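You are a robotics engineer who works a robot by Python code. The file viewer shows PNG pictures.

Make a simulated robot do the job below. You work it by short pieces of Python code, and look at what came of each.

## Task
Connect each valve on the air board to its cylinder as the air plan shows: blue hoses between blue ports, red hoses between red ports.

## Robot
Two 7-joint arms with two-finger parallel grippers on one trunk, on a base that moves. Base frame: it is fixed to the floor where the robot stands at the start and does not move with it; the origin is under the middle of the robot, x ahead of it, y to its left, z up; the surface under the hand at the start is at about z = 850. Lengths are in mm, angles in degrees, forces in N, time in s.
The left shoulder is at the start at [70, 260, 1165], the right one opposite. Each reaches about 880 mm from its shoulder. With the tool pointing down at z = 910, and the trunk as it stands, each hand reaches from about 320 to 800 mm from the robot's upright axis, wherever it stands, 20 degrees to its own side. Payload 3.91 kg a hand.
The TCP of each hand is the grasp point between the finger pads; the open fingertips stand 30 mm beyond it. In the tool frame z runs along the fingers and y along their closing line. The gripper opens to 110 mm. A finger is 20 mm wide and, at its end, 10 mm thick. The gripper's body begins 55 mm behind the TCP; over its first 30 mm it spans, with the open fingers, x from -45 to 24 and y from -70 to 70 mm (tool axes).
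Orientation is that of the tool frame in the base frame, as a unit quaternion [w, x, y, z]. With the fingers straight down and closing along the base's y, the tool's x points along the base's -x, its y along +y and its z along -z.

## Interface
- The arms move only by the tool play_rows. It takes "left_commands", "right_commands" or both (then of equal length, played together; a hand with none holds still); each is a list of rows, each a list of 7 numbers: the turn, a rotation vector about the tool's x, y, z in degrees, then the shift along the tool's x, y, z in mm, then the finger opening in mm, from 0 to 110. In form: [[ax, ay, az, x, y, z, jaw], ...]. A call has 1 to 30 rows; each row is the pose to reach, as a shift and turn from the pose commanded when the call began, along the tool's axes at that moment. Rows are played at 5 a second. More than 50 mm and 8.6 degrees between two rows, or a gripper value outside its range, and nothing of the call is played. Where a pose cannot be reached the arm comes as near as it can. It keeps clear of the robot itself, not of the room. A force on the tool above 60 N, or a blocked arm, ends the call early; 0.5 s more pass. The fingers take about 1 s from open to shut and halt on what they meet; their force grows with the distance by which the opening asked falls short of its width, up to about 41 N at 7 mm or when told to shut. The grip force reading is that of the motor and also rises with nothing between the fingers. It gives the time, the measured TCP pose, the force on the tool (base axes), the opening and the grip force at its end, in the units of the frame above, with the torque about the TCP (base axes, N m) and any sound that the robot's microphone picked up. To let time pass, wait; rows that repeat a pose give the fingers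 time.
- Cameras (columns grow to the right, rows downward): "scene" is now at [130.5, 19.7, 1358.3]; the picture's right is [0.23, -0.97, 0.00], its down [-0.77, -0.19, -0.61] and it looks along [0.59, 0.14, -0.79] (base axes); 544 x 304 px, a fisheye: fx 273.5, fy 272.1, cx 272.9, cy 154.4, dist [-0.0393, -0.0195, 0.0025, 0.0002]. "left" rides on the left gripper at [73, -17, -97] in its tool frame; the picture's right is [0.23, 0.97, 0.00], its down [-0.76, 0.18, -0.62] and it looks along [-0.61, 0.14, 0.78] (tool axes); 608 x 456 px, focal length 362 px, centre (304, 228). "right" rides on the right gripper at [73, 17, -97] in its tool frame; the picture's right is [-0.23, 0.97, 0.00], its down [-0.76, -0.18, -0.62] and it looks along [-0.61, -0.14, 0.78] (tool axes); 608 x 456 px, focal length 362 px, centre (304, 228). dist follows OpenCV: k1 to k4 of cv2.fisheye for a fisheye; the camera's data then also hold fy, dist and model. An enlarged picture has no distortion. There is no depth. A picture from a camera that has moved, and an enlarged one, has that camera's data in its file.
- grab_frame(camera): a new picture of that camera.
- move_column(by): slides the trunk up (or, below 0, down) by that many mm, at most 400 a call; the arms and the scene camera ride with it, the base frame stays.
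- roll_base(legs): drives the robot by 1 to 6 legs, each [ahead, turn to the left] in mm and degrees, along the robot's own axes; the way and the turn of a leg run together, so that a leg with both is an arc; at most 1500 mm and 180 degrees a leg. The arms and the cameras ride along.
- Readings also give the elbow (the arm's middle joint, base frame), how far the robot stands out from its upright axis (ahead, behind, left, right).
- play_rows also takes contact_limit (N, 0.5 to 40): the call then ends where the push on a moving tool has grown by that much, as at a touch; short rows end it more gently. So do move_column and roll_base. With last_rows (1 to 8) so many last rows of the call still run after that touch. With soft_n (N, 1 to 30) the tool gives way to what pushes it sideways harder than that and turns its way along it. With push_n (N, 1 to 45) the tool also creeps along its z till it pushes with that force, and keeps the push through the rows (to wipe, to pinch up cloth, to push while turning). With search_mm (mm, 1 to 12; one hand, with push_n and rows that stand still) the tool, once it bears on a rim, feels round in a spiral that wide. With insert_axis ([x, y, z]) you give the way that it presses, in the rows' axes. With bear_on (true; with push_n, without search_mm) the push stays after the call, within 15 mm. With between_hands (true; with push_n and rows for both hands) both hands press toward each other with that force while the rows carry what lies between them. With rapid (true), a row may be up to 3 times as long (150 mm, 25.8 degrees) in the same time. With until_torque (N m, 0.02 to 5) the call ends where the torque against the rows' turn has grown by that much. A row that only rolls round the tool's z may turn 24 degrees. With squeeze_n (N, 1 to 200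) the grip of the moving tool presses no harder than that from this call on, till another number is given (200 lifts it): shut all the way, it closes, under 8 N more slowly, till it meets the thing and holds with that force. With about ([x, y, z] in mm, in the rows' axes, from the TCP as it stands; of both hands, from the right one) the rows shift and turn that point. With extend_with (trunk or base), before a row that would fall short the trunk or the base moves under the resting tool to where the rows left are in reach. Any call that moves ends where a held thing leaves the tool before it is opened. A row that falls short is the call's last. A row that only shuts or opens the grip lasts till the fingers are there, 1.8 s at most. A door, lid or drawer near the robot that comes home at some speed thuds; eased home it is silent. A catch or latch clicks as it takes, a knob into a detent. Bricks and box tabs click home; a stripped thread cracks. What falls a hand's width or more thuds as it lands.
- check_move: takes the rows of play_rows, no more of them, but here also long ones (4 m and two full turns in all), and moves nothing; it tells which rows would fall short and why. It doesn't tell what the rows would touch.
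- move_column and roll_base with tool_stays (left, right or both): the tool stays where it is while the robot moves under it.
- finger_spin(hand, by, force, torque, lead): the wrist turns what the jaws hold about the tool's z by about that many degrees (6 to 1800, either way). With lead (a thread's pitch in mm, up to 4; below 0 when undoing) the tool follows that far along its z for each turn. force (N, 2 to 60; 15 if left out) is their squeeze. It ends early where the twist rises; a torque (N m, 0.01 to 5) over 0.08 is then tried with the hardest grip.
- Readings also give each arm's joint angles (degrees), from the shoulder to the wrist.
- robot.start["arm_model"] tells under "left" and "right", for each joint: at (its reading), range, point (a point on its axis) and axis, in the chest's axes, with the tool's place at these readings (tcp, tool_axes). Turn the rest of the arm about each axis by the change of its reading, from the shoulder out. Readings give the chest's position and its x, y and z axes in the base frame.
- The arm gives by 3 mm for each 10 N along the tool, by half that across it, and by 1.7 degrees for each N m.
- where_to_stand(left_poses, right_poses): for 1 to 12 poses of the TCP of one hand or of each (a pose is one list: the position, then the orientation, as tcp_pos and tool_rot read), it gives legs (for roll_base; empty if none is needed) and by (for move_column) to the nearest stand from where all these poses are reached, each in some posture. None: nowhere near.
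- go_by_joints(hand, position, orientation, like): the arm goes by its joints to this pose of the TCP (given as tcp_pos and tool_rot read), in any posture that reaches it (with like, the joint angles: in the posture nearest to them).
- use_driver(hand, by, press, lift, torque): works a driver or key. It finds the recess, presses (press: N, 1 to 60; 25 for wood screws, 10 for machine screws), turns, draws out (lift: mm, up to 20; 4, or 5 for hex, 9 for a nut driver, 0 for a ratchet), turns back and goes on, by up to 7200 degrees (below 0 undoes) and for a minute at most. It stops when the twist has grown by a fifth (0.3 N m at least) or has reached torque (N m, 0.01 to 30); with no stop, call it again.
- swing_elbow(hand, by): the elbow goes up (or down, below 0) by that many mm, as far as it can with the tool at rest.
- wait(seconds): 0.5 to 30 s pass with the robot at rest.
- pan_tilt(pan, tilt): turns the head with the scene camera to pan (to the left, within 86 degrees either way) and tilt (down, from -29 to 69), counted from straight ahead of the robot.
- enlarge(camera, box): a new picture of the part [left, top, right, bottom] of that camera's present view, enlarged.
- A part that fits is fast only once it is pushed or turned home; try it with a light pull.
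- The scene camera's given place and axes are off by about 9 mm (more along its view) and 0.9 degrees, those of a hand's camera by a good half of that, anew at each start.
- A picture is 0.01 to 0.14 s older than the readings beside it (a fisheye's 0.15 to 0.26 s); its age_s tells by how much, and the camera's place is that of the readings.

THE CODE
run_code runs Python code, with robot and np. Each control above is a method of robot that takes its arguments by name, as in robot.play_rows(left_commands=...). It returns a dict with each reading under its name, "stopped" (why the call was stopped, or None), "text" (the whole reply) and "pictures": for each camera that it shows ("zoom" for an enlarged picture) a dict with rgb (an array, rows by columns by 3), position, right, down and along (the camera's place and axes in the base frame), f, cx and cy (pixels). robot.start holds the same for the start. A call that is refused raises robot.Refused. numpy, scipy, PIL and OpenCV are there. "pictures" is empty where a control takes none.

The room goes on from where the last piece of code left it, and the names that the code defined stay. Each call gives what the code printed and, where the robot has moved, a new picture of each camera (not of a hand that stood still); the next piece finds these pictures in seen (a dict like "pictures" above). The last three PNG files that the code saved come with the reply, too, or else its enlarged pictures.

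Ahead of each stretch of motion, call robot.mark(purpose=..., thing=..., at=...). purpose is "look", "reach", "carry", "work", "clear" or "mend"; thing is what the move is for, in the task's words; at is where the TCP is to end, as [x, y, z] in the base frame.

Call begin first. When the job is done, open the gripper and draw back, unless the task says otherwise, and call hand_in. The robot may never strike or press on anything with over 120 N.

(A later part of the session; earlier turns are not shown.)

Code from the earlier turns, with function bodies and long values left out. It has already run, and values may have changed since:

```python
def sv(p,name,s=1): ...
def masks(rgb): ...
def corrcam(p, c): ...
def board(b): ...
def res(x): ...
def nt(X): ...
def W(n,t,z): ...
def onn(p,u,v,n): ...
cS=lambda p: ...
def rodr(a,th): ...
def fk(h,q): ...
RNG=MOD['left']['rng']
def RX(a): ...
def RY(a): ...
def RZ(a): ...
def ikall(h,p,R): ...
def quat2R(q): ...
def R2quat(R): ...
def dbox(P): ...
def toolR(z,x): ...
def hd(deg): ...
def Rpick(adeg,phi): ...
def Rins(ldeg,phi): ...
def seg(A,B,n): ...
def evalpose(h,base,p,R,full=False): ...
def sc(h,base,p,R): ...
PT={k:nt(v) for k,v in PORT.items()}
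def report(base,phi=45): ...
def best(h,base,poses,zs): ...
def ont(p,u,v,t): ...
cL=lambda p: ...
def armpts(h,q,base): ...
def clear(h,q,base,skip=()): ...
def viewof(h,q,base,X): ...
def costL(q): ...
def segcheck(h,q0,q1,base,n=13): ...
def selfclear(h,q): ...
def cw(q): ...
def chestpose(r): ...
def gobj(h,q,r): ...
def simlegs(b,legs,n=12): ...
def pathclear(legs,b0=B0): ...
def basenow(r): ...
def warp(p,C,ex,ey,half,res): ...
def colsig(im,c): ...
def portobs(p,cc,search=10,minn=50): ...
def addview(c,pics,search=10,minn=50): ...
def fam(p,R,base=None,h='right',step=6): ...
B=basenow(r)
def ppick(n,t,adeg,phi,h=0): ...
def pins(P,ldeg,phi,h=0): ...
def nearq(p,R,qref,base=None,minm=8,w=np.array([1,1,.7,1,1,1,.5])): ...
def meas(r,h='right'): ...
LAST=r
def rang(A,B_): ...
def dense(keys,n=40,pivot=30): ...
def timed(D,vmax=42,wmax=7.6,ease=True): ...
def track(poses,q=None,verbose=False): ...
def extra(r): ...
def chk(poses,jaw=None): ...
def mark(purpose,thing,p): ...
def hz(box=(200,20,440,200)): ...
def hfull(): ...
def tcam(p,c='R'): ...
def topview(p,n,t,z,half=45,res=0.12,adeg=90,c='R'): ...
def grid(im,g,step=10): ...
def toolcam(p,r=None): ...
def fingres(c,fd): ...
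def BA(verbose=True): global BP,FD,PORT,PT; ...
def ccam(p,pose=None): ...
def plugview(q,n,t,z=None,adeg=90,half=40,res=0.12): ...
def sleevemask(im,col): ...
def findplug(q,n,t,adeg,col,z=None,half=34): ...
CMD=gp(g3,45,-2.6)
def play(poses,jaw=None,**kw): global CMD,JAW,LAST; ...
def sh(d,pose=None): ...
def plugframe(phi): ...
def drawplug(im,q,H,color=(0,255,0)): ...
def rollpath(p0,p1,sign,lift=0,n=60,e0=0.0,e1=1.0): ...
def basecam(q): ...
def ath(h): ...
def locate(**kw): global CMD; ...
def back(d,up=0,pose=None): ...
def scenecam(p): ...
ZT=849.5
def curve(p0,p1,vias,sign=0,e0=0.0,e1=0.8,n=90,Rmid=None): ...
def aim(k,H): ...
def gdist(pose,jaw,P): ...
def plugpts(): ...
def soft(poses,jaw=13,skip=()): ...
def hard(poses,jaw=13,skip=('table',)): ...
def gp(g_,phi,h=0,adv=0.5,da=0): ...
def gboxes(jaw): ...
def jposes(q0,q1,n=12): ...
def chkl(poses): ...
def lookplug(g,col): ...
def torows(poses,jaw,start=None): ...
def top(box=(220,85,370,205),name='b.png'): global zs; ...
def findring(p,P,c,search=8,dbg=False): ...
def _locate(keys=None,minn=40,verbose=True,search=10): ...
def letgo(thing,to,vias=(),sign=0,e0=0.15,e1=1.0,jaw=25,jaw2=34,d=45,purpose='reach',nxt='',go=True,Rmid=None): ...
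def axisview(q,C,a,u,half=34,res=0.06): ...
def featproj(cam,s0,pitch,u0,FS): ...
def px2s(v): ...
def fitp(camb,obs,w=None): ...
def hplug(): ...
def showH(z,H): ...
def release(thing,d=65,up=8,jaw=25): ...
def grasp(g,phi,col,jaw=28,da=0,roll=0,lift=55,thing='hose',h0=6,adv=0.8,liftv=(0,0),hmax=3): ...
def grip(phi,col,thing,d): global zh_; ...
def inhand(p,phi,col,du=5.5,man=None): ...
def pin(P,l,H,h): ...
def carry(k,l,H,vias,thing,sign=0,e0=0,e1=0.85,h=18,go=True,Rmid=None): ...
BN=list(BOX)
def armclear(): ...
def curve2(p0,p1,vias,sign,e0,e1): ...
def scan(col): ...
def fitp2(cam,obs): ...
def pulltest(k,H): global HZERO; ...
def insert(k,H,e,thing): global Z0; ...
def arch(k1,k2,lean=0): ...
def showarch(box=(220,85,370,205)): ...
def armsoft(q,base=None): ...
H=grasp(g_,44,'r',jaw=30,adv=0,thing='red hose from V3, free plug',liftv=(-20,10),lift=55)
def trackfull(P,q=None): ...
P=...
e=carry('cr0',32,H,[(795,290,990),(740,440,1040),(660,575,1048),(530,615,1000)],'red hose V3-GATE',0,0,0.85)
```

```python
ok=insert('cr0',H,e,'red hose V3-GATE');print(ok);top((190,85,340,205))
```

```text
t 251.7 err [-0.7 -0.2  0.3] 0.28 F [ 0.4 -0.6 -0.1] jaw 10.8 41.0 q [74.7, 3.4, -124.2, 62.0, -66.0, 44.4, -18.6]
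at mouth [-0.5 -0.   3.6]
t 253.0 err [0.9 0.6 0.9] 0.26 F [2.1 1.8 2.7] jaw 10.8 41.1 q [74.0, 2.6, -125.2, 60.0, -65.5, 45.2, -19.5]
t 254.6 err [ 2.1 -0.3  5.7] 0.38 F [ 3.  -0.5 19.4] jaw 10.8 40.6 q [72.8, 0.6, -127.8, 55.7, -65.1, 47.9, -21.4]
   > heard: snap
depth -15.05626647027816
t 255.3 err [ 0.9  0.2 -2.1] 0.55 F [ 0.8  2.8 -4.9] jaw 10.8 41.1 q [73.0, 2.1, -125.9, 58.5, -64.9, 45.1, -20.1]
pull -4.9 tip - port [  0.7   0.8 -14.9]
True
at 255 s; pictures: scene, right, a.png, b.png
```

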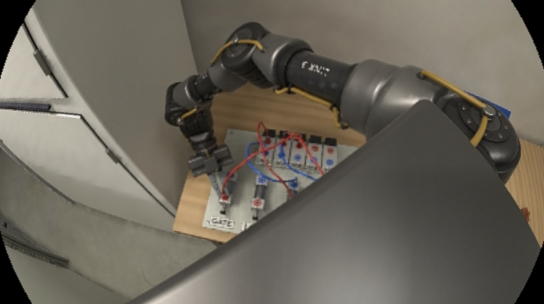

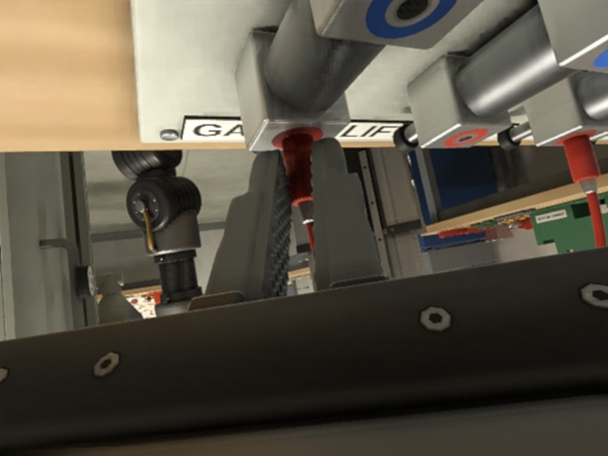

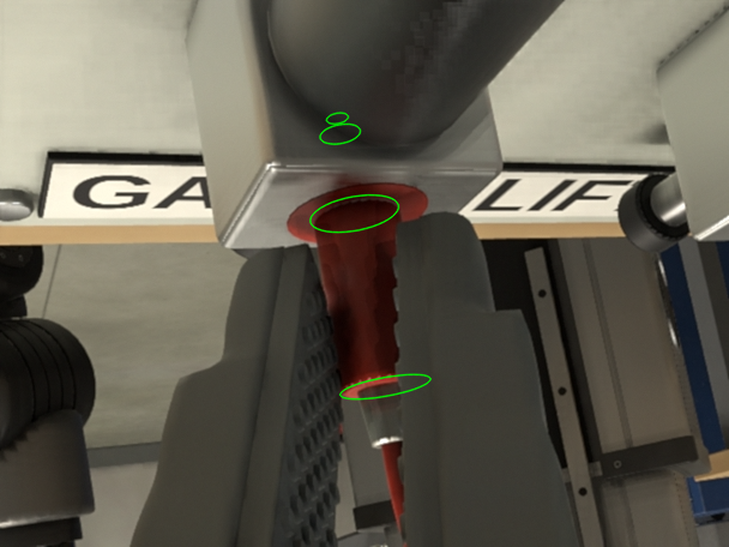

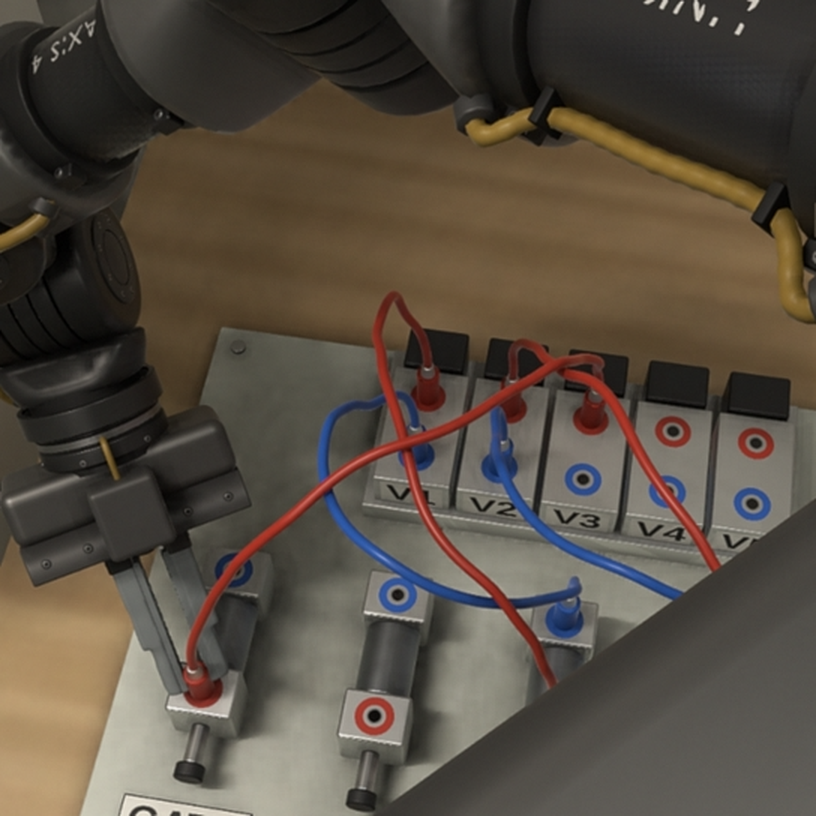

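```python
r=release('red hose V3-GATE');arch('vr2','cr0');HALF=[]
showarch((190,85,370,205))
print(BN)
gE=(642,101,90)
for da in (-15,-25,-35):
    p=gp(gE,45,0,da=da);print(da);hard([p],30);fam(*p)
for l in (270,290,310):
    p=pins(PT['vb2'],l,45);print('vb2',l);soft([p,sh([0,0,33],p)]);fam(*p)
```

```text
t 256.1 err [-0.1 -0.1 -0.7] 0.23 F [0.1 0.6 0.6] jaw 23.8 0.1 q [72.7, 1.6, -126.5, 57.5, -64.8, 46.1, -20.7]
t 257.4 err [-0.6  0.1  0.2] 0.34 F [0.1 0.3 0.4] jaw 24.5 0.0 q [79.7, -0.5, -131.5, 53.3, -68.1, 56.5, -25.2]
['table', 'board', 'cyl', 'valve', 'wall', 'lwall', 'rtable', 'cab', 'gauge', 'leg', 'planfoot', 'plan0', 'plan1', 'plan2', 'plan3', 'plan4', 'plan5', 'plan6', 'plan7', 'plan8', 'plan9', 'plan10', 'plan11', 'plan12', 'plan13']
-15
hard (11, 'body', 'plan2', 0)
   [-32.6  29.6  58.7  66.6 -83.8  -0.8 168. ] 0 87 [ 386.7  -10.  1139.3]
   [ -52.6   44.5   26.2   78.6  -41.8   25.5 -168. ] 4 87 [ 409.7  -79.2 1233.8]
   [ -58.2   52.6   13.1   81.2  -20.4   30.  -155.5] 7 87 [ 441.6  -89.5 1270.2]
   [  -0.2   75.2 -109.5   74.3   61.3   17.1 -108. ] 22 87 [ 594.8  -11.  1288.8]
   [ -22.1   76.1  -77.7   77.    50.1   22.5 -114.6] 33 87 [ 576.   -32.3 1299.8]
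   [ 145.6  104.8  120.4   78.3   43.2   25.  -118.7] 24 87 [ 563.4  -43.8 1304.2]
   [ 133.5  107.   139.7   79.8   34.1   27.5 -124. ] 7 87 [ 546.   -57.  1307.5]
-25
hard (10, 'fing', 'planfoot', 0)
   [ -46.1   31.    43.4   80.5  -56.9   11.8 -172. ] 0 108 [ 351.1  -49.9 1180.3]
   [ 128.   143.6 -146.4   83.1  -43.1   17.5 -164.3] 0 108 [ 365.   -72.  1212.4]
   [ -59.1   45.7   19.2   85.6  -21.    22.6 -152. ] 6 108 [ 400.6  -92.3 1256.7]
   [   7.1   73.5 -123.1   77.7   68.6    5.  -102.5] 15 108 [ 600.    -1.7 1280.3]
   [ -62.6   58.6   -1.6   86.2    8.    23.8 -136. ] 3 108 [ 463.3  -92.6 1295.4]
   [ -32.1   75.   -66.2   81.9   49.9   15.  -112.7] 33 108 [ 563.1  -42.9 1301.4]
   [ -56.7   68.3  -24.8   84.8   29.6   21.1 -124. ] 9 108 [ 515.5  -74.3 1306.8]
-35
hard (11, 'fing', 'planfoot', 0)
   [ -39.6   20.1   56.8   83.8  -65.2   -0.5 -172. ] 0 112 [ 311.5   -6.7 1136. ]
   [ -51.1   29.1   38.6   87.8  -42.2    9.9 -160. ] 12 112 [ 325.2  -58.8 1193.4]
   [ -61.    43.1   17.8   90.3  -12.1   15.8 -144. ] 4 112 [ 380.2  -95.1 1257.4]
   [ -63.5   50.7    6.8   90.6    2.9   16.2 -136. ] 2 112 [ 417.9  -99.4 1280.8]
   [ -28.    74.7  -74.    85.7   55.6    4.6 -108. ] 28 112 [ 564.5  -40.  1296.6]
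   [ 138.9  106.9  125.2   86.8   49.     7.5 -111.5] 21 112 [ 547.3  -53.9 1301.2]
   [ -58.4   66.3  -23.8   88.9   33.1   12.5 -119.9] 7 112 [ 502.8  -79.7 1304.2]
vb2 270
arches {'vb1cb3': (21, 'body', 0), 'vr2cr0': (18, 'fing', 1)} plugs (19, 'fing', 0)
   [-16.2  22.4  28.7 109.6 -80.3 -22.5  25.8] 3 122 [ 411.6   88.4 1076. ]
   [-19.7  29.4  20.6 110.7 -69.5 -19.1  28. ] 14 122 [ 429.2   53.4 1098.9]
   [-23.   40.2   8.7 112.  -53.7 -15.   31.9] 30 122 [ 465.2   15.2 1138.8]
   [-23.6  49.4  -2.1 112.8 -40.6 -12.5  35.5] 31 122 [ 501.9   -3.  1175.3]
   [-20.4  60.  -17.9 113.5 -25.3 -10.5  40. ] 30 122 [ 548.5   -7.5 1218.6]
   [169.8 111.7 141.6 113.8 -11.8  -9.5  44. ] 0 122 [ 589.8    3.6 1254.2]
   [ 13.2  73.7 -71.8 113.9   1.4  -9.2  48. ] 30 122 [ 628.4   27.6 1285.1]
   [  54.7   71.5 -126.5  113.7   19.2  -10.    53.3] 20 122 [ 672.4   77.2 1316. ]
vb2 290
arches {'vr2cr0': (13, 'fing', 1)} plugs (15, 'fing', 0)
   [ -9.7  36.   15.2  99.9 -82.  -10.   17.3] 2 120 [ 495.7   72.9 1111.7]
   [-11.6  43.1   6.3 101.6 -71.1  -5.2  20. ] 12 120 [ 516.    47.6 1139.4]
   [-11.9  47.9   0.  102.5 -63.8  -2.5  22.2] 20 120 [ 531.9   35.6 1159.4]
   [-11.6  52.9  -6.9 103.4 -56.2   0.   24.5] 27 120 [ 549.1   26.5 1181.1]
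   [ -9.2  59.5 -18.1 104.4 -45.6   2.9  28. ] 38 120 [ 574.2   20.7 1211.6]
   [ -2.3  66.2 -34.  105.3 -34.    5.2  32. ] 38 120 [ 602.1   23.5 1244.2]
   [ 26.7  73.3 -77.7 106.1 -14.3   7.5  39. ] 37 120 [ 647.1   48.1 1293.6]
   [  55.3   72.3 -116.3  106.3   -0.4    8.    44. ] 30 120 [ 674.6   78.1 1322. ]
   [  74.2   66.3 -145.9  106.1   14.2    7.5   49.2] 1 120 [ 698.2  119.6 1343.3]
vb2 310
arches {'vr2cr0': (7, 'fing', 1)} plugs (8, 'fing', 0)
   [  3.6  47.7  -7.5  89.7 -81.4   2.5   6. ] 2 119 [ 577.8   87.  1158.6]
   [  5.2  53.2 -17.5  91.6 -72.3   7.5   8.9] 11 119 [ 595.    75.3 1183.6]
   [  9.7  59.4 -31.4  93.6 -61.2  12.5  12.9] 22 119 [ 616.3   68.6 1214.7]
   [ 21.7  65.8 -54.9  95.6 -46.2  17.5  18.8] 37 119 [ 643.9   71.5 1255.2]
   [ 37.6  68.8 -79.8  96.9 -33.6  20.4  24. ] 47 119 [ 664.9   82.9 1286.3]
   [  59.1   68.2 -111.7   97.8  -18.5   22.5   30.4] 35 119 [ 686.9  106.6 1318.1]
at 257 s; pictures: scene, right, b.png
```

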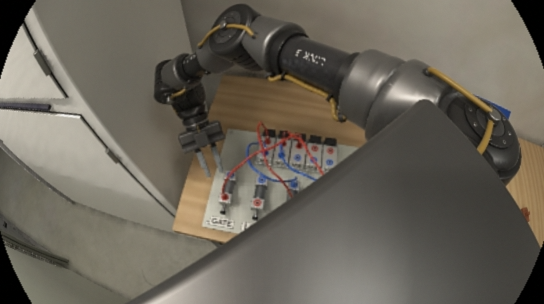

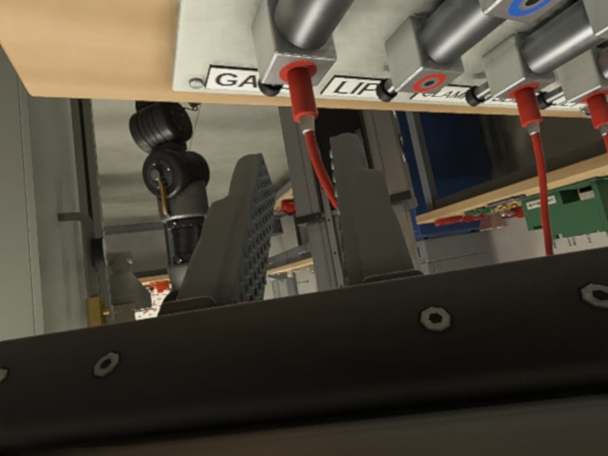

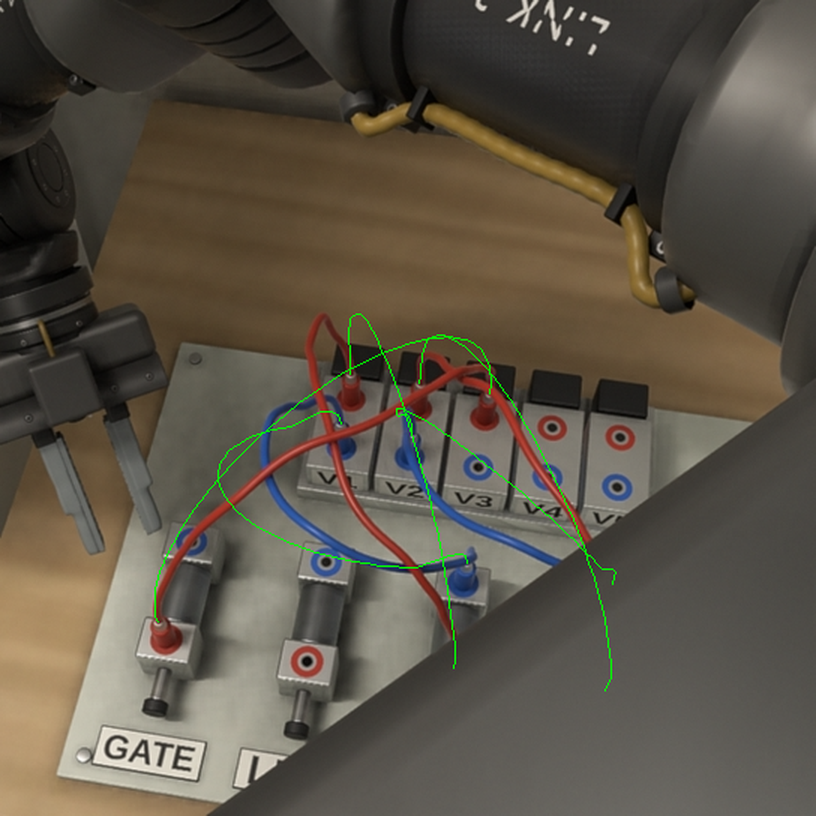

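```python
print(CMD[0]+30*CMD[1][:,2])
tg=gp(gE,45,38,da=-25);print(tg[0]+30*tg[1][:,2])
for vias,e0,e1 in [([(630,605,1020),(745,450,1035),(725,260,1000)],0.1,0.95),([(630,605,1020),(745,450,1035),(725,260,1000)],0.2,0.95),([(630,605,1020),(745,450,1035),(725,260,1000)],0.0,0.9)]:
    P=timed(curve(CMD,tg,vias,0,e0,e1));print(len(P),chkl(P+[gp(gE,45,0,da=-25)]));soft(P,40);hard(P,40);trackfull(P)
```

```text
[496.  616.9 960. ]
[645.  100.8 894.6]
21 every row is in reach
arches {} plugs (76, 'fing', 0)
hard (27, 'fing', 'plan1', 20)
  margin (0, 1) jump 151 clear (np.float64(31.795922478257648), 'plan5', 17) soft (82, 1) end q [   5.   80. -118.   87.   65.    8. -108.]
21 right hand would fall short: row 3, 4, 5 (row 3: joint 3 at its end (1 is at the shoulder); short by 39.0 mm and 0.0 degrees; another posture of the arm reaches the last 
arches {} plugs (76, 'fing', 0)
hard (27, 'fing', 'plan1', 20)
row 2 no IK
row 3 no IK
row 4 no IK
  margin (0, 1) jump 157 clear (np.float64(31.69781407062398), 'plan5', 17) soft (83, 1) end q [ -14.   81.  -94.   88.   60.   10. -110.]
20 every row is in reach
arches {} plugs (77, 'fing', 0)
hard (27, 'fing', 'plan1', 19)
  margin (3, 19) jump 25 clear (np.float64(30.227667169433044), 'plan5', 16) soft (117, 0) end q [ 123.  144. -141.   91.  -45.   16. -160.]
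at 257 s; pictures: scene
```

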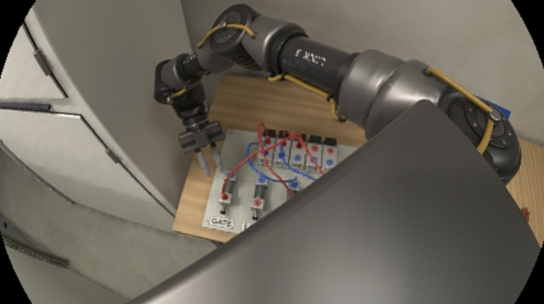

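```python
vias=[(630,605,1020),(745,450,1035),(725,260,1000)]
P=timed(curve(CMD,tg,vias,0,0,0.9));track(P,verbose=True)
g0=gp(gE,45,0,da=-25);g1=sh([-20,20,55],g0);t2=pins(PT['vb2'],280,45,18)
P2=curve(g1,t2,[(625,220,960),(615,330,965)],+1,0,0.8,n=12)
print(robot.check_move(right_commands=torows(P[::2]+[P[-1],g0,g1]+P2[1:]+[sh([0,0,-38],t2)],30))['text'][:400])
print(RNG)
```

```text
0 [  81.4    2.1 -129.5   54.3  -69.4   53.9  -28. ] 14 (np.float64(62.59319729635013), 'lwall')
1 [  84.     7.7 -124.5   57.8  -70.8   47.5  -31.7] 13 (np.float64(77.68104620966346), 'lwall')
2 [  87.1   13.6 -122.4   62.8  -68.8   42.5  -33.5] 15 (np.float64(102.12357937829734), 'lwall')
3 [  89.6   20.4 -120.2   68.3  -67.1   36.9  -36. ] 16 (np.float64(128.3215376168867), 'valve')
4 [  90.4   28.2 -116.4   73.9  -67.2   30.1  -40. ] 16 (np.float64(127.04989364660061), 'valve')
5 [  91.9   35.9 -116.1   80.2  -64.4   25.   -42.9] 19 (np.float64(125.11319051093153), 'wall')
6 [  92.8   43.7 -115.8   86.   -62.    20.   -46.8] 21 (np.float64(108.71849822095419), 'wall')
7 [  92.8   51.9 -114.8   91.5  -60.    15.   -51.8] 23 (np.float64(98.02037618377733), 'wall')
8 [  91.6   60.4 -112.7   96.7  -58.2   10.   -57.5] 25 (np.float64(94.32340992564411), 'wall')
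9 [  89.1   69.2 -110.2  101.9  -55.6    5.5  -64. ] 28 (np.float64(97.91083026895842), 'wall')
10 [  94.5   76.9 -119.8  107.   -47.6    2.5  -70.1] 27 (np.float64(108.6665953899078), 'wall')
11 [ 110.6   84.  -141.   111.   -39.     0.   -77.8] 5 (np.float64(121.12278775183995), 'valve')
12 [ 111.8   94.7 -141.8  113.1  -37.7   -2.5  -89.3] 5 (np.float64(108.88380675654638), 'valve')
13 [ 105.6  103.2 -138.9  113.9  -31.8   -2.5 -100.7] 8 (np.float64(83.11313870120955), 'plan9')
14 [ 100.9  109.2 -141.3  112.9  -21.8    0.  -111.6] 5 (np.float64(55.73970750181638), 'plan8')
15 [ 124.6  132.2 -139.7  108.4  -47.     0.  -132.4] 7 (np.float64(34.36734797668545), 'plan6')
16 [ 125.7  140.5 -137.6  103.2  -47.8    5.  -146.1] 6 (np.float64(30.227667169433044), 'plan5')
17 [ 122.3  141.3 -140.7   98.   -42.3   11.2 -152. ] 5 (np.float64(33.315339183335674), 'plan3')
18 [ 121.6  142.1 -142.3   93.5  -41.2   15.  -156.1] 4 (np.float64(35.573594847178285), 'plan2')
19 [ 123.4  144.1 -140.5   90.6  -45.1   15.6 -160. ] 2 (np.float64(35.89021206870294), 'plan2')
rows 20 worst margin (np.float64(2.9050382492724225), 19) jump 25 clear (np.float64(30.227667169433044), 'plan5', 16) end q [ 123.4  144.1 -140.5   90.6  -45.1   15.6 -160. ]
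every row is in reach
[[ -66.  170.]
 [ -23.  147.]
 [-147.  147.]
 [   2.  144.]
 [ -84.   84.]
 [-115.  115.]
 [-172.  172.]]
at 257 s; pictures: scene
```

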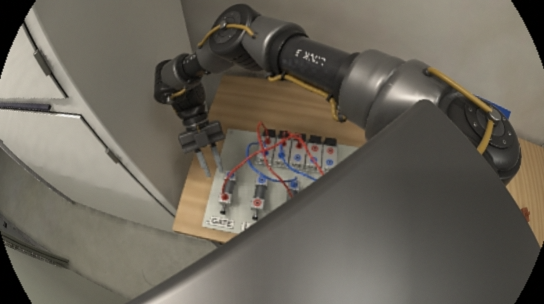

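```python
tg=gp((638,104,90),45,42,da=-25)
vias=[(630,605,1020),(745,450,1035),(720,265,995)]
P=timed(curve(CMD,tg,vias,0,0,0.9));c=chkl(P+[gp(gE,45,0,da=-25)]);print(c);soft(P,42);hard(P,42)
if c.startswith('every'):
    mark('reach','blue hose for V3',gp(gE,45,0,da=-25)[0]);r=play(P,42);armclear();g_=lookplug(gE,'b');print(g_)
```

```text
every row is in reach
arches {} plugs (77, 'fing', 0)
hard (32, 'fing', 'plan1', 19)
t 261.9 err [-0.7 -0.4  0.6] 0.09 F [-0.5  0.1 -0.3] jaw 41.8 0.0 q [15.5, 79.5, -132.4, 88.7, 69.5, 5.0, -108.0]
arm clear 109 plan4 13 elbow [ 616.7   -5.2 1321.8]
plug [642.3 104.6  88.3] size 12.54 27.53 fill 0.96
(np.float64(642.3206791877747), np.float64(104.647629737854), np.float64(88.28164112567902))
at 262 s; pictures: scene, right, plug.png
```

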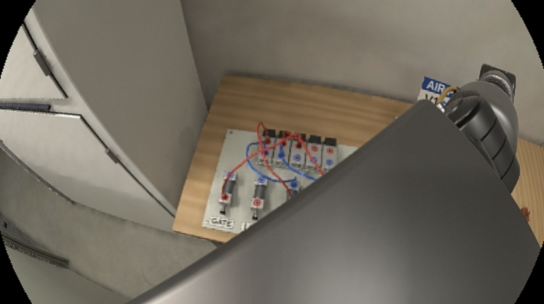

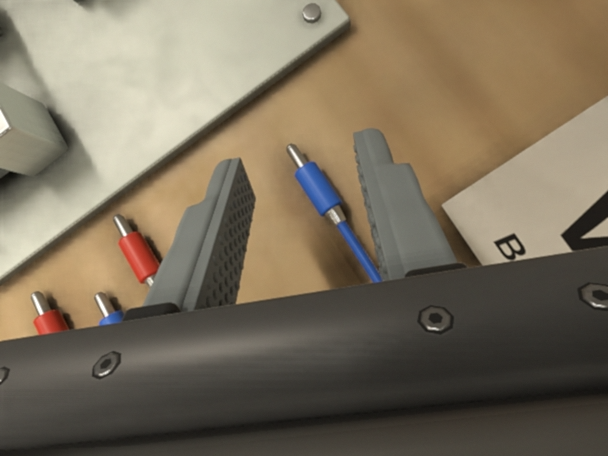

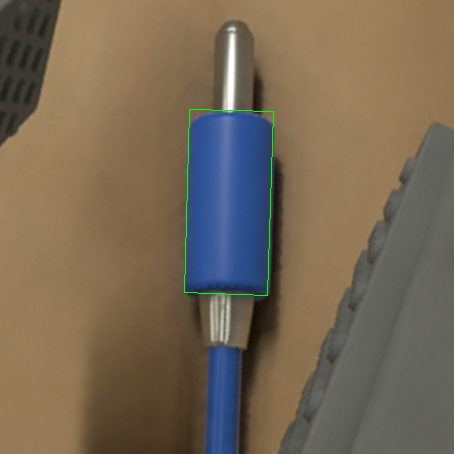

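```python
q=ccam(hfull(),(CMD[0],meas(LAST)[1]))
def onz(q,u,v,z):
    d=np.array(q['along'])+np.array(q['right'])*(u-q['cx'])/q['f']+np.array(q['down'])*(v-q['cy'])/q['f'];p=np.array(q['position']);return p+d*(z-p[2])/d[2]
print(q.keys())
try:
    print([onz(q,443,205,z) for z in (ZT,ZT+5,ZT+12)],[onz(q,605,100,z) for z in (ZT,ZT+5)])
    for u,v in [(137,255),(112,325),(52,328)]: print(onz(q,u,v,ZT+6.5))
except Exception as ex: print(ex)
for da in (-18,-23): hard([gp(g_,45,h,da=da) for h in (20,10,0,-3)],32)
```

```text
dict_keys(['position', 'right', 'down', 'along', 'f', 'cx', 'cy', 'age_s', 'rgb'])
[array([687.9,  62.1, 849.5]), array([686.5,  62. , 854.5]), array([684.7,  61.9, 861.5])] [array([776.8,  59.8, 849.5]), array([773.1,  59.8, 854.5])]
[542.7 131.9 856. ]
[511.3 108.2 856. ]
[479.8 126.6 856. ]
hard (11, 'body', 'plan1', 3)
hard (10, 'fing', 'planfoot', 3)
at 262 s; pictures: none, as the robot has not moved
```

```python
def onz(q,u,v,z):
    u=np.asarray(u,float)[...,None];v=np.asarray(v,float)[...,None]
    d=np.array(q['along'])+np.array(q['right'])*(u-q['cx'])/q['f']+np.array(q['down'])*(v-q['cy'])/q['f'];p=np.array(q['position']);return p+d*((z-p[2])/d[...,2:3])
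H=grasp(g_,45,'b',jaw=31,da=-20,thing='blue hose for V3',liftv=(-12,22),lift=55)
```

```text
t 262.9 err [-0.9  0.3  0.2] 0.18 F [-0.2  0.4 -0.8] jaw 30.4 0.1 q [6.4, 74.9, -120.7, 79.1, 66.5, 8.3, -105.5]
TOUCH stopped in row 6 ( short by [ 0.   0.  -6.5]
t 264.5 err [ 0.2 -0.8  0. ] 0.18 F [-1.   0.5 -0.1] jaw 30.4 0.0 q [5.8, 74.0, -120.3, 77.6, 66.7, 8.1, -104.8]
   > stopped in row 6 (right hand): the force on the tool changed by as much as was asked; the commanded pose now lies on the row's line, as far along as the tool got
touch at h 0.6 meas 0.6
t 265.3 err [ 0.3 -1.2  0. ] 0.27 F [-0.5 -0.2  0.9] jaw 10.9 40.9 q [5.8, 74.0, -120.3, 77.6, 66.7, 8.1, -104.8]
t 266.5 err [-1.6 -1.8  2.1] 0.18 F [-0.1  0.2 -0.1] jaw 10.9 40.8 q [10.3, 83.9, -120.5, 96.3, 61.2, 7.8, -115.6]
feat [89, 315, 769, 915] s0,pitch,u0 [-0.07, -0.27, 0.12] res [-0.3, 0.6, -1.4, 1.1, 0.2, -0.2] left edge [-6.94, -6.28] tip dev 0.25
tip y -0.44 width 5.88
at 267 s; pictures: scene, right, a.png
```

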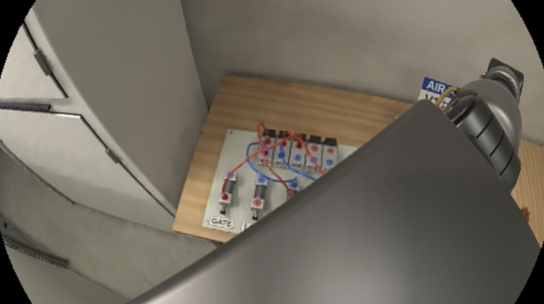

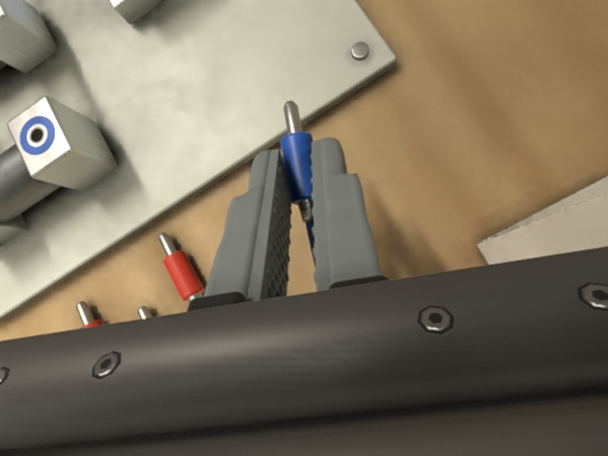

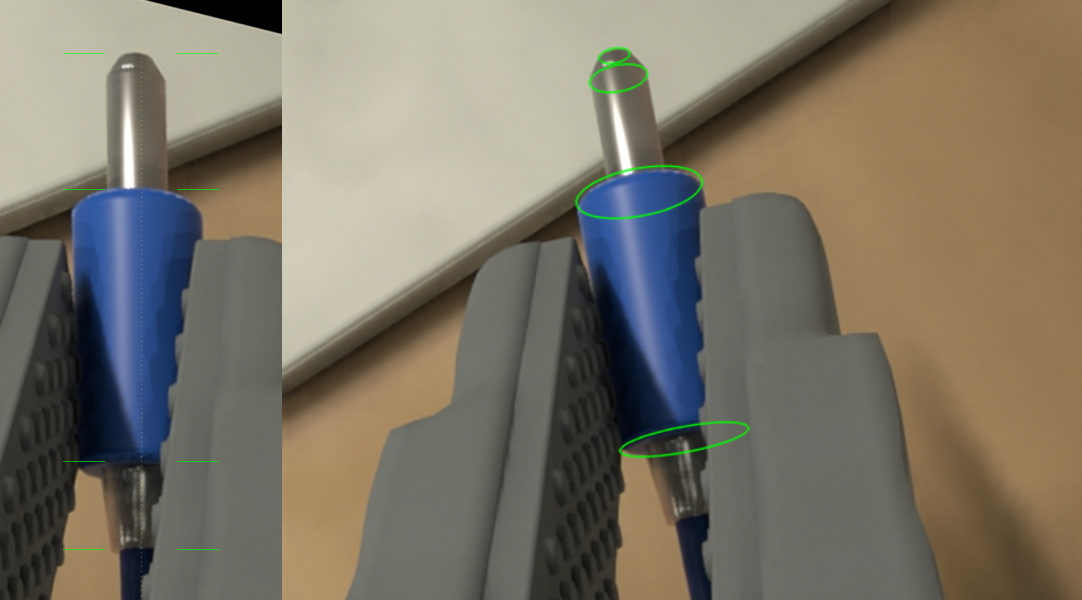

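```python
print(CMD[0]+30*CMD[1][:,2])
for l,vias,e1 in [(275,[(625,215,960),(615,320,965)],0.75),(280,[(630,215,960),(618,320,962)],0.7)]:
    P=carry('vb2',l,H,vias,'blue hose V3-GATE',+1,0,e1,go=False);trackfull(P)
```

```text
[632.7 127.  912.2]
25 every row is in reach
arches {'vr2cr0': (17, 'fing', 24)} plugs (25, 'fing', 24)
hard (37, 'fing', 'valve', 24)
 seated: arches {'vr2cr0': (12, 'fing', 0)} plugs (12, 'fing', 0)
  margin (10, 5) jump 103 clear (np.float64(36.60813923759383), 'valve', 24) soft (89, 24) end q [-22.  48.   6. 115. -54. -10.  38.]
25 every row is in reach
arches {'vr2cr0': (15, 'fing', 24)} plugs (24, 'fing', 24)
hard (37, 'fing', 'valve', 24)
 seated: arches {'vr2cr0': (11, 'fing', 0)} plugs (11, 'fing', 0)
  margin (1, 19) jump 102 clear (np.float64(36.50468893472862), 'valve', 24) soft (94, 24) end q [ 31.  78. -86. 115.  -5.  -1.  48.]
at 267 s; pictures: scene
```

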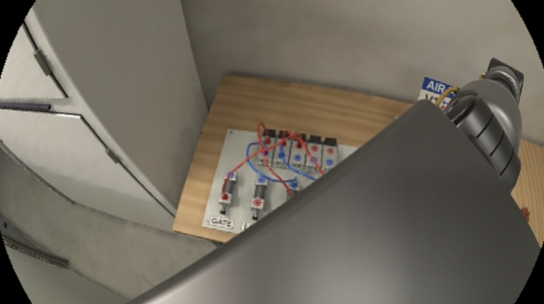

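```python
e=carry('vb2',274,H,[(625,215,960),(614,320,965)],'blue hose V3-GATE',+1,0,0.78);armclear()
```

```text
25 every row is in reach
arches {'vr2cr0': (17, 'fing', 24)} plugs (25, 'fing', 24)
hard (37, 'fing', 'valve', 24)
 seated: arches {'vr2cr0': (13, 'fing', 0)} plugs (13, 'fing', 0)
t 271.9 err [ 0.8 -0.5 -0.6] 0.1 F [-0.4  0.6 -0.7] jaw 10.9 41.3 q [36.3, 78.0, -96.2, 117.3, 3.1, -6.5, 50.6]
rings [('cr0', 50, 10.5), ('cb0', 72, 10.5), ('cr1', 58, 10.5), ('cb1', 72, 10.5), ('vb1', 42, 10.5), ('vb2', 72, 10.5), ('vr2', 57, 10.5)] 
  off [0.1, 0.47, -1.57, -0.1, 0.01, 0.07] sd [0.11, 0.24, 0.17] cost 1.1
tip - port [ 0.   0.3 16.4] axis [-0.0, -0.003, -1.0]
arm clear 115 valve 13 elbow [ 655.7   34.4 1326.2]
at 272 s; pictures: scene, right, a.png, b.png
```

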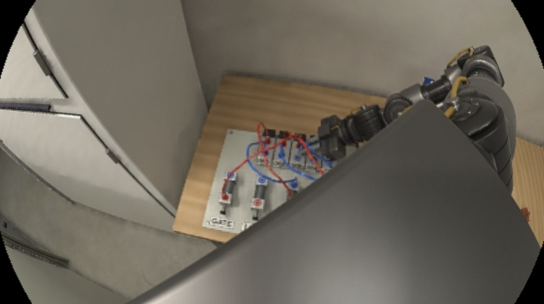

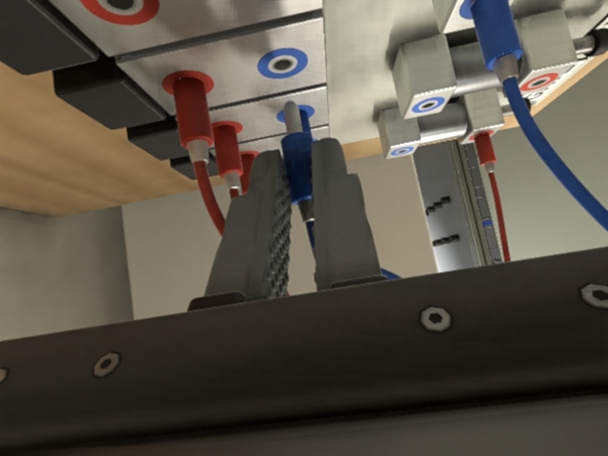

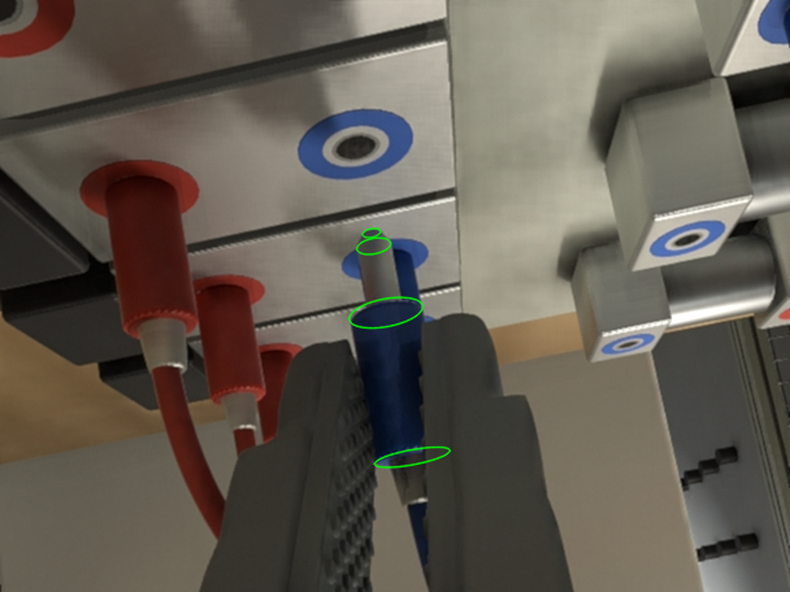

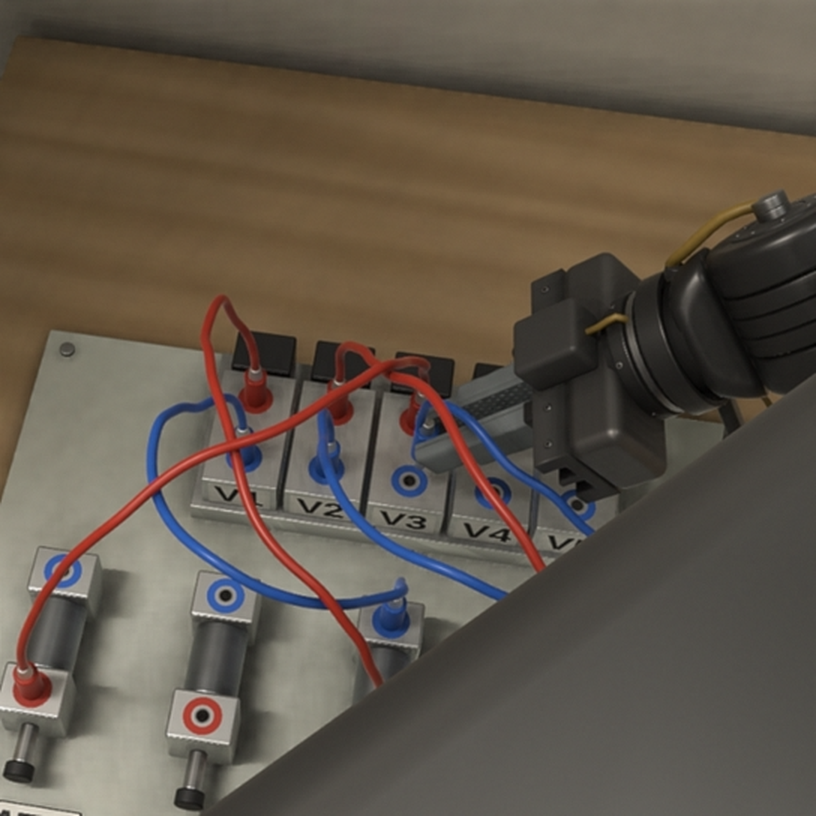

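```python
ok=insert('vb2',H,e,'blue hose V3-GATE');print(ok)
```

```text
t 272.6 err [ 1.  -0.4  0. ] 0.11 F [0.3 1.4 0.1] jaw 10.9 41.3 q [35.2, 76.5, -96.4, 115.4, 4.3, -6.1, 49.9]
at mouth [-0.6  0.6  4.8]
t 274.0 err [0.8 0.  1.6] 0.27 F [-0.1  0.4  2.6] jaw 10.9 41.4 q [34.4, 75.7, -96.5, 113.8, 5.1, -5.1, 49.5]
t 275.5 err [ 0.1 -1.8  5.8] 0.55 F [ 0.1 -3.5 14.1] jaw 10.9 41.1 q [33.1, 74.3, -96.6, 111.6, 6.7, -4.2, 48.9]
   > heard: snap
depth -15.185034078725153
t 276.2 err [ 0.1  0.8 -1.3] 0.31 F [ 0.5 -0.3 -4.9] jaw 10.9 40.6 q [33.5, 74.5, -96.4, 112.4, 5.6, -5.2, 49.2]
pull -4.9 tip - port [  0.2  -0.1 -15.2]
True
at 276 s; pictures: scene, right, a.png
```

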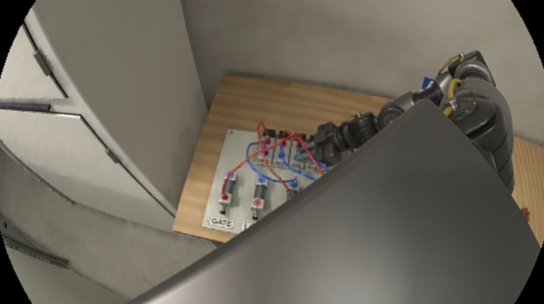

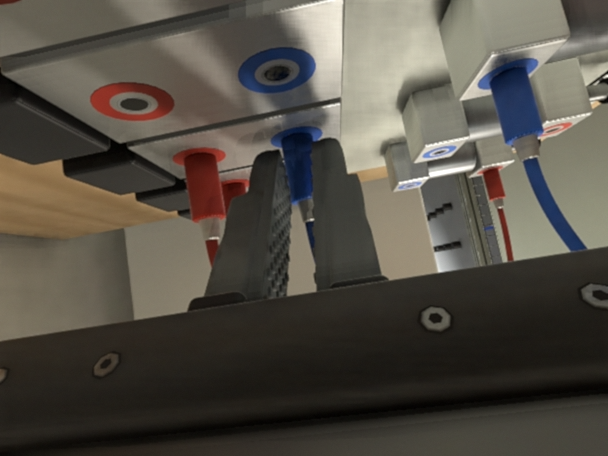

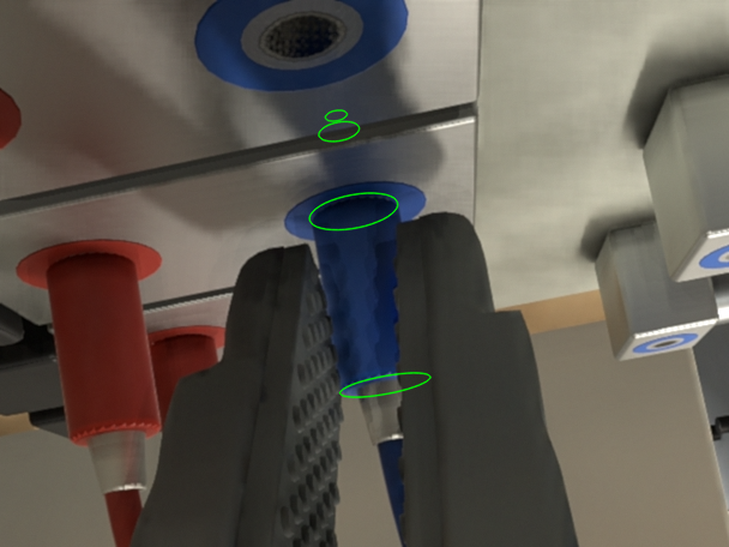

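```python
r=release('blue hose V3-GATE');HALF=['vb2']
print(CMD[0]+30*CMD[1][:,2])
tg=gp((605,35,-90),45,70)
for vias,e0,e1 in [([(630,250,1000),(625,130,975)],0.2,0.95)]:
    P=timed(curve(CMD,tg,vias,0,e0,e1));print(len(P),chkl(P+[gp((605,20,-90),45,0)]));soft(P,50);hard(P,50);trackfull(P)
top((250,95,400,215))
```

```text
t 276.9 err [0.4 0.9 1.1] 0.13 F [-0.8  0.4  0.4] jaw 23.7 0.0 q [33.2, 74.4, -96.4, 111.9, 6.1, -4.4, 49.1]
t 278.2 err [-1.2  0.6 -0.2] 0.21 F [-0.6 -0.2  0.7] jaw 25.0 0.0 q [33.0, 85.5, -95.6, 119.6, 5.1, -1.1, 48.6]
[614.7 360.3 967.3]
16 every row is in reach
arches {} plugs (67, 'fing', 0)
hard (60, 'fing', 'plan1', 15)
  margin (9, 11) jump 140 clear (np.float64(65.15745981716532), 'valve', 0) soft (67, 15) end q [ 64.   1. 133. 115.  17. -17. 132.]
at 278 s; pictures: scene, right, b.png
```

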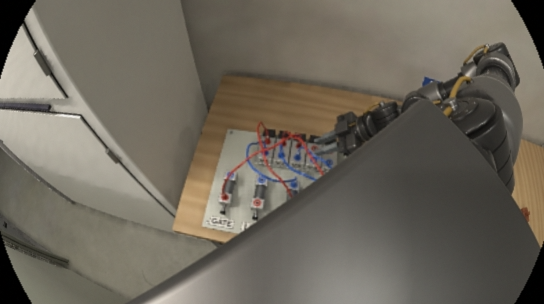

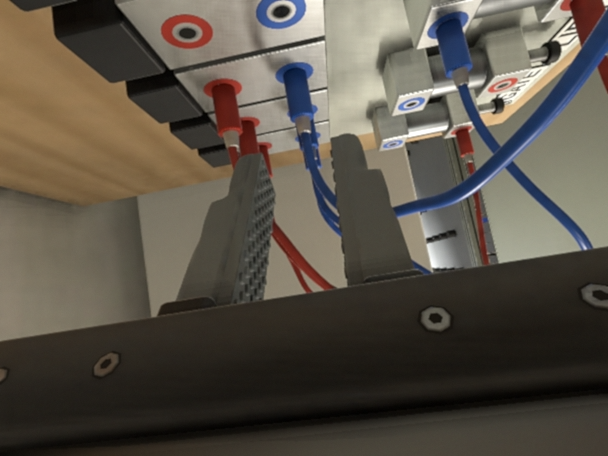

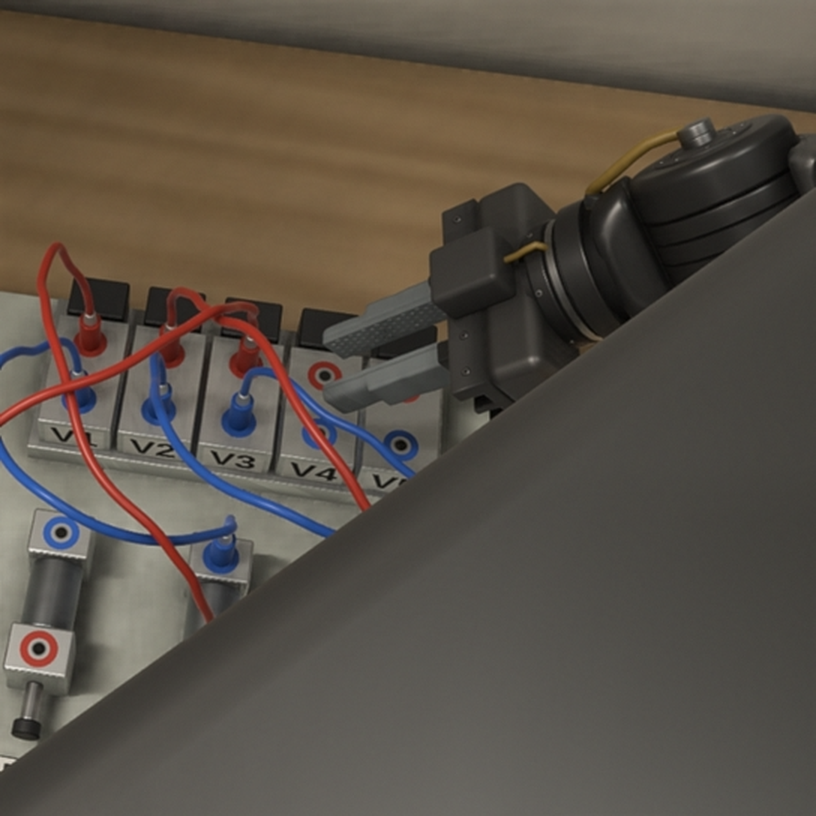

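```python
for hdg in (-90,-70):
    print(hdg);fam(*gp((605,20,hdg),45,0),step=10)
track(P,verbose=True)
```

```text
-90
   [  8.8  -7.   61.8  95.6  78.6 -35.2 172. ] 0 78 [ 386.1  313.6 1041.7]
   [ 19.1 -10.2  78.6  97.7  65.3 -27.5 165.9] 6 86 [ 413.7  367.2 1059.1]
   [ -21.2   15.9   41.4   96.6  -72.5 -110.   -10.7] 5 86 [ 359.9   85.5 1071.7]
   [ -24.7   18.3   36.2   98.5  -60.2 -107.5  -16.6] 7 86 [ 356.8   64.7 1082.3]
   [ 34.8  -9.6 102.7 100.2  45.7 -19.2 156. ] 13 86 [ 473.4  421.8 1099.7]
   [ -33.    26.9   18.5  102.1  -15.1 -103.6  -40. ] 11 86 [ 365.7   11.3 1118.7]
   [ 45.7  -5.2 119.7 101.4  30.5 -15.  148.1] 17 86 [ 527.   439.4 1138.1]
   [ -33.3   38.9   -5.8  100.8   38.3 -104.8  -68. ] 10 86 [ 418.9  -13.6 1149.3]
   [ -29.    44.7  -19.6   98.3   61.8 -107.8  -80. ] 7 74 [ 455.5   -9.9 1158. ]
   [ -22.1   49.8  -35.2   95.    81.4 -112.5  -89. ] 2 61 [ 493.5    1.4 1165.7]
   [ 31.5  64.3 -95.   94.9 -82.1 -37.5  90.7] 1 86 [ 649.7   87.7 1248.9]
   [  51.2   60.4 -126.7   97.   -69.9  -30.    96. ] 14 86 [ 679.3  132.8 1268.8]
-70
   [  0.6 -15.   63.  105.2  56.7 -40.3 172. ] 0 74 [ 310.5  312.  1041.5]
   [ 14.8 -18.2  84.5 106.5  41.7 -35.  162.9] 4 75 [ 353.9  380.7 1057.9]
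   [ 37.4 -13.1 118.2 107.7  17.  -30.  148. ] 9 75 [ 458.7  444.1 1107.3]
   [-34.5  30.8  19.7 103.6 -70.2 -96.3   0. ] 13 75 [ 381.9   -4.9 1134. ]
   [-38.4  34.2  14.5 105.8 -50.1 -94.3 -12. ] 20 75 [ 385.5  -24.4 1153.5]
   [-41.8  38.2   6.9 107.5 -23.7 -93.2 -28. ] 21 75 [ 394.2  -41.  1173.6]
   [152.9 127.3 137.9 102.5  78.6 -97.5 -89.1] 5 75 [ 488.4  -19.  1184.7]
   [-42.8  42.3  -2.4 108.    3.  -92.9 -44. ] 22 75 [ 410.   -48.7 1186.9]
   [-42.2  44.3  -7.8 107.7  16.4 -93.  -52. ] 21 75 [ 420.4  -49.1 1190.5]
   [-39.6  47.2 -16.9 106.8  36.3 -93.6 -64. ] 21 75 [ 438.5  -45.2 1192. ]
   [  51.2   55.6 -136.5  103.7  -69.6  -46.4   96. ] 10 75 [ 678.5  155.7 1251.3]
0 [-24.5  87.6 -36.  119.2   2.    2.3  48. ] 24 (np.float64(65.15745981716532), 'valve')
1 [-43.2  97.5 -31.2 118.5  18.6   7.5  49.8] 22 (np.float64(78.00758772429663), 'valve')
2 [-37.1 103.  -40.3 120.5  18.8   5.4  52. ] 23 (np.float64(87.62208845024561), 'valve')
3 [-47.3 112.2 -38.2 122.8  24.2   1.1  56. ] 18 (np.float64(97.67133559715688), 'valve')
4 [-55.5 121.4 -39.3 124.5  30.3  -3.   60. ] 10 (np.float64(108.71835774386025), 'valve')
5 [-25.3 108.9 -43.5 126.   -5.   -6.3  60. ] 18 (np.float64(115.63609326701688), 'valve')
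6 [-31.3 111.5 -38.1 126.9  -9.7 -10.1  64. ] 17 (np.float64(122.39372805583695), 'cyl')
7 [-31.  109.1 -33.  127.2 -22.4 -14.1  68. ] 16 (np.float64(118.84893449958868), 'cyl')
8 [-21.3 100.4 -30.2 127.  -44.8 -18.4  72. ] 16 (np.float64(111.7616821100905), 'plan8')
9 [-32.8  93.8 -11.9 126.2 -61.8 -22.5  77.2] 17 (np.float64(105.12667501574657), 'plan8')
10 [ 83.2  15.  128.3 125.6  42.6 -23.4  96. ] 18 (np.float64(94.40445317827786), 'plan3')
11 [ 85.2  16.3 137.7 124.4  23.6 -23.1 104. ] 9 (np.float64(86.61436430699642), 'plan3')
12 [ 73.9   5.6 130.4 122.   29.1 -22.4 116. ] 16 (np.float64(80.96974447272616), 'plan2')
13 [ 72.8   5.4 137.4 119.3  15.1 -18.7 124. ] 9 (np.float64(75.915982305797), 'plan1')
14 [ 65.3  -0.3 132.6 116.4  17.6 -15.8 132. ] 14 (np.float64(73.42380701634528), 'plan1')
15 [ 63.9   1.2 133.4 115.3  16.8 -16.9 132. ] 13 (np.float64(69.92398285920785), 'table')
rows 16 worst margin (np.float64(9.294639312217726), 11) jump 140 clear (np.float64(65.15745981716532), 'valve', 0) end q [ 63.9   1.2 133.4 115.3  16.8 -16.9 132. ]
at 278 s; pictures: none, as the robot has not moved
```

```python
tg=gp((600,35,-90),46,55)
P=timed(curve(CMD,tg,[(630,250,1000),(622,130,972)],0,0.2,0.95));c=chkl(P+[gp((600,20,-90),46,0)]);print(c);hard(P,50)
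if c.startswith('every'):
    mark('reach','blue hose from V3, free plug',gp((600,20,-90),46,0)[0]);r=play(P,50);armclear();print(scan('b'))
```

```text
every row is in reach
hard (57, 'fing', 'plan0', 15)
t 282.1 err [ 0.  -0.5 -0. ] 0.13 F [ 0.1 -0.1  0.2] jaw 49.7 0.0 q [57.5, 65.2, -125.9, 110.3, -79.8, -31.3, 104.3]
arm clear 111 cyl 13 elbow [ 687.5  115.3 1302.6]
[('r', [78.0, 78.0], [735.9, -65.5, 856.0]), ('b', [40.0, 67.0], [761.8, -79.9, 856.0])]
at 282 s; pictures: scene, right
```

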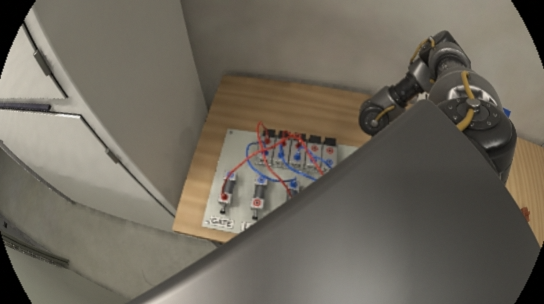

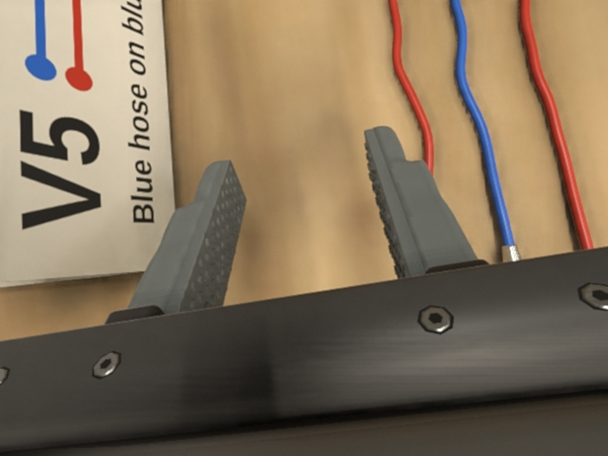

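```python
q=ccam(hfull(),(CMD[0],meas(LAST)[1]))
for u,v in [(100,320),(300,295),(420,275),(512,255),(600,248),(400,150),(430,165),(300,0)]: print((u,v),onz(q,u,v,ZT+6.5))
sv(hz((250,100,608,330)),'a.png',1.3)
print(CMD[0]+30*CMD[1][:,2],q['position'])
```

```text
(100, 320) [737.3  83.6 856. ]
(300, 295) [618.8  86.6 856. ]
(420, 275) [556.1  85.8 856. ]
(512, 255) [511.4  82.9 856. ]
(600, 248) [472.6  86.  856. ]
(400, 150) [553.9  20.1 856. ]
(430, 165) [540.6  31.1 856. ]
(300, 0) [592.  -77.3 856. ]
[600.   34.5 911.4] [ 583.1   72.9 1047.6]
at 282 s; pictures: a.png
```

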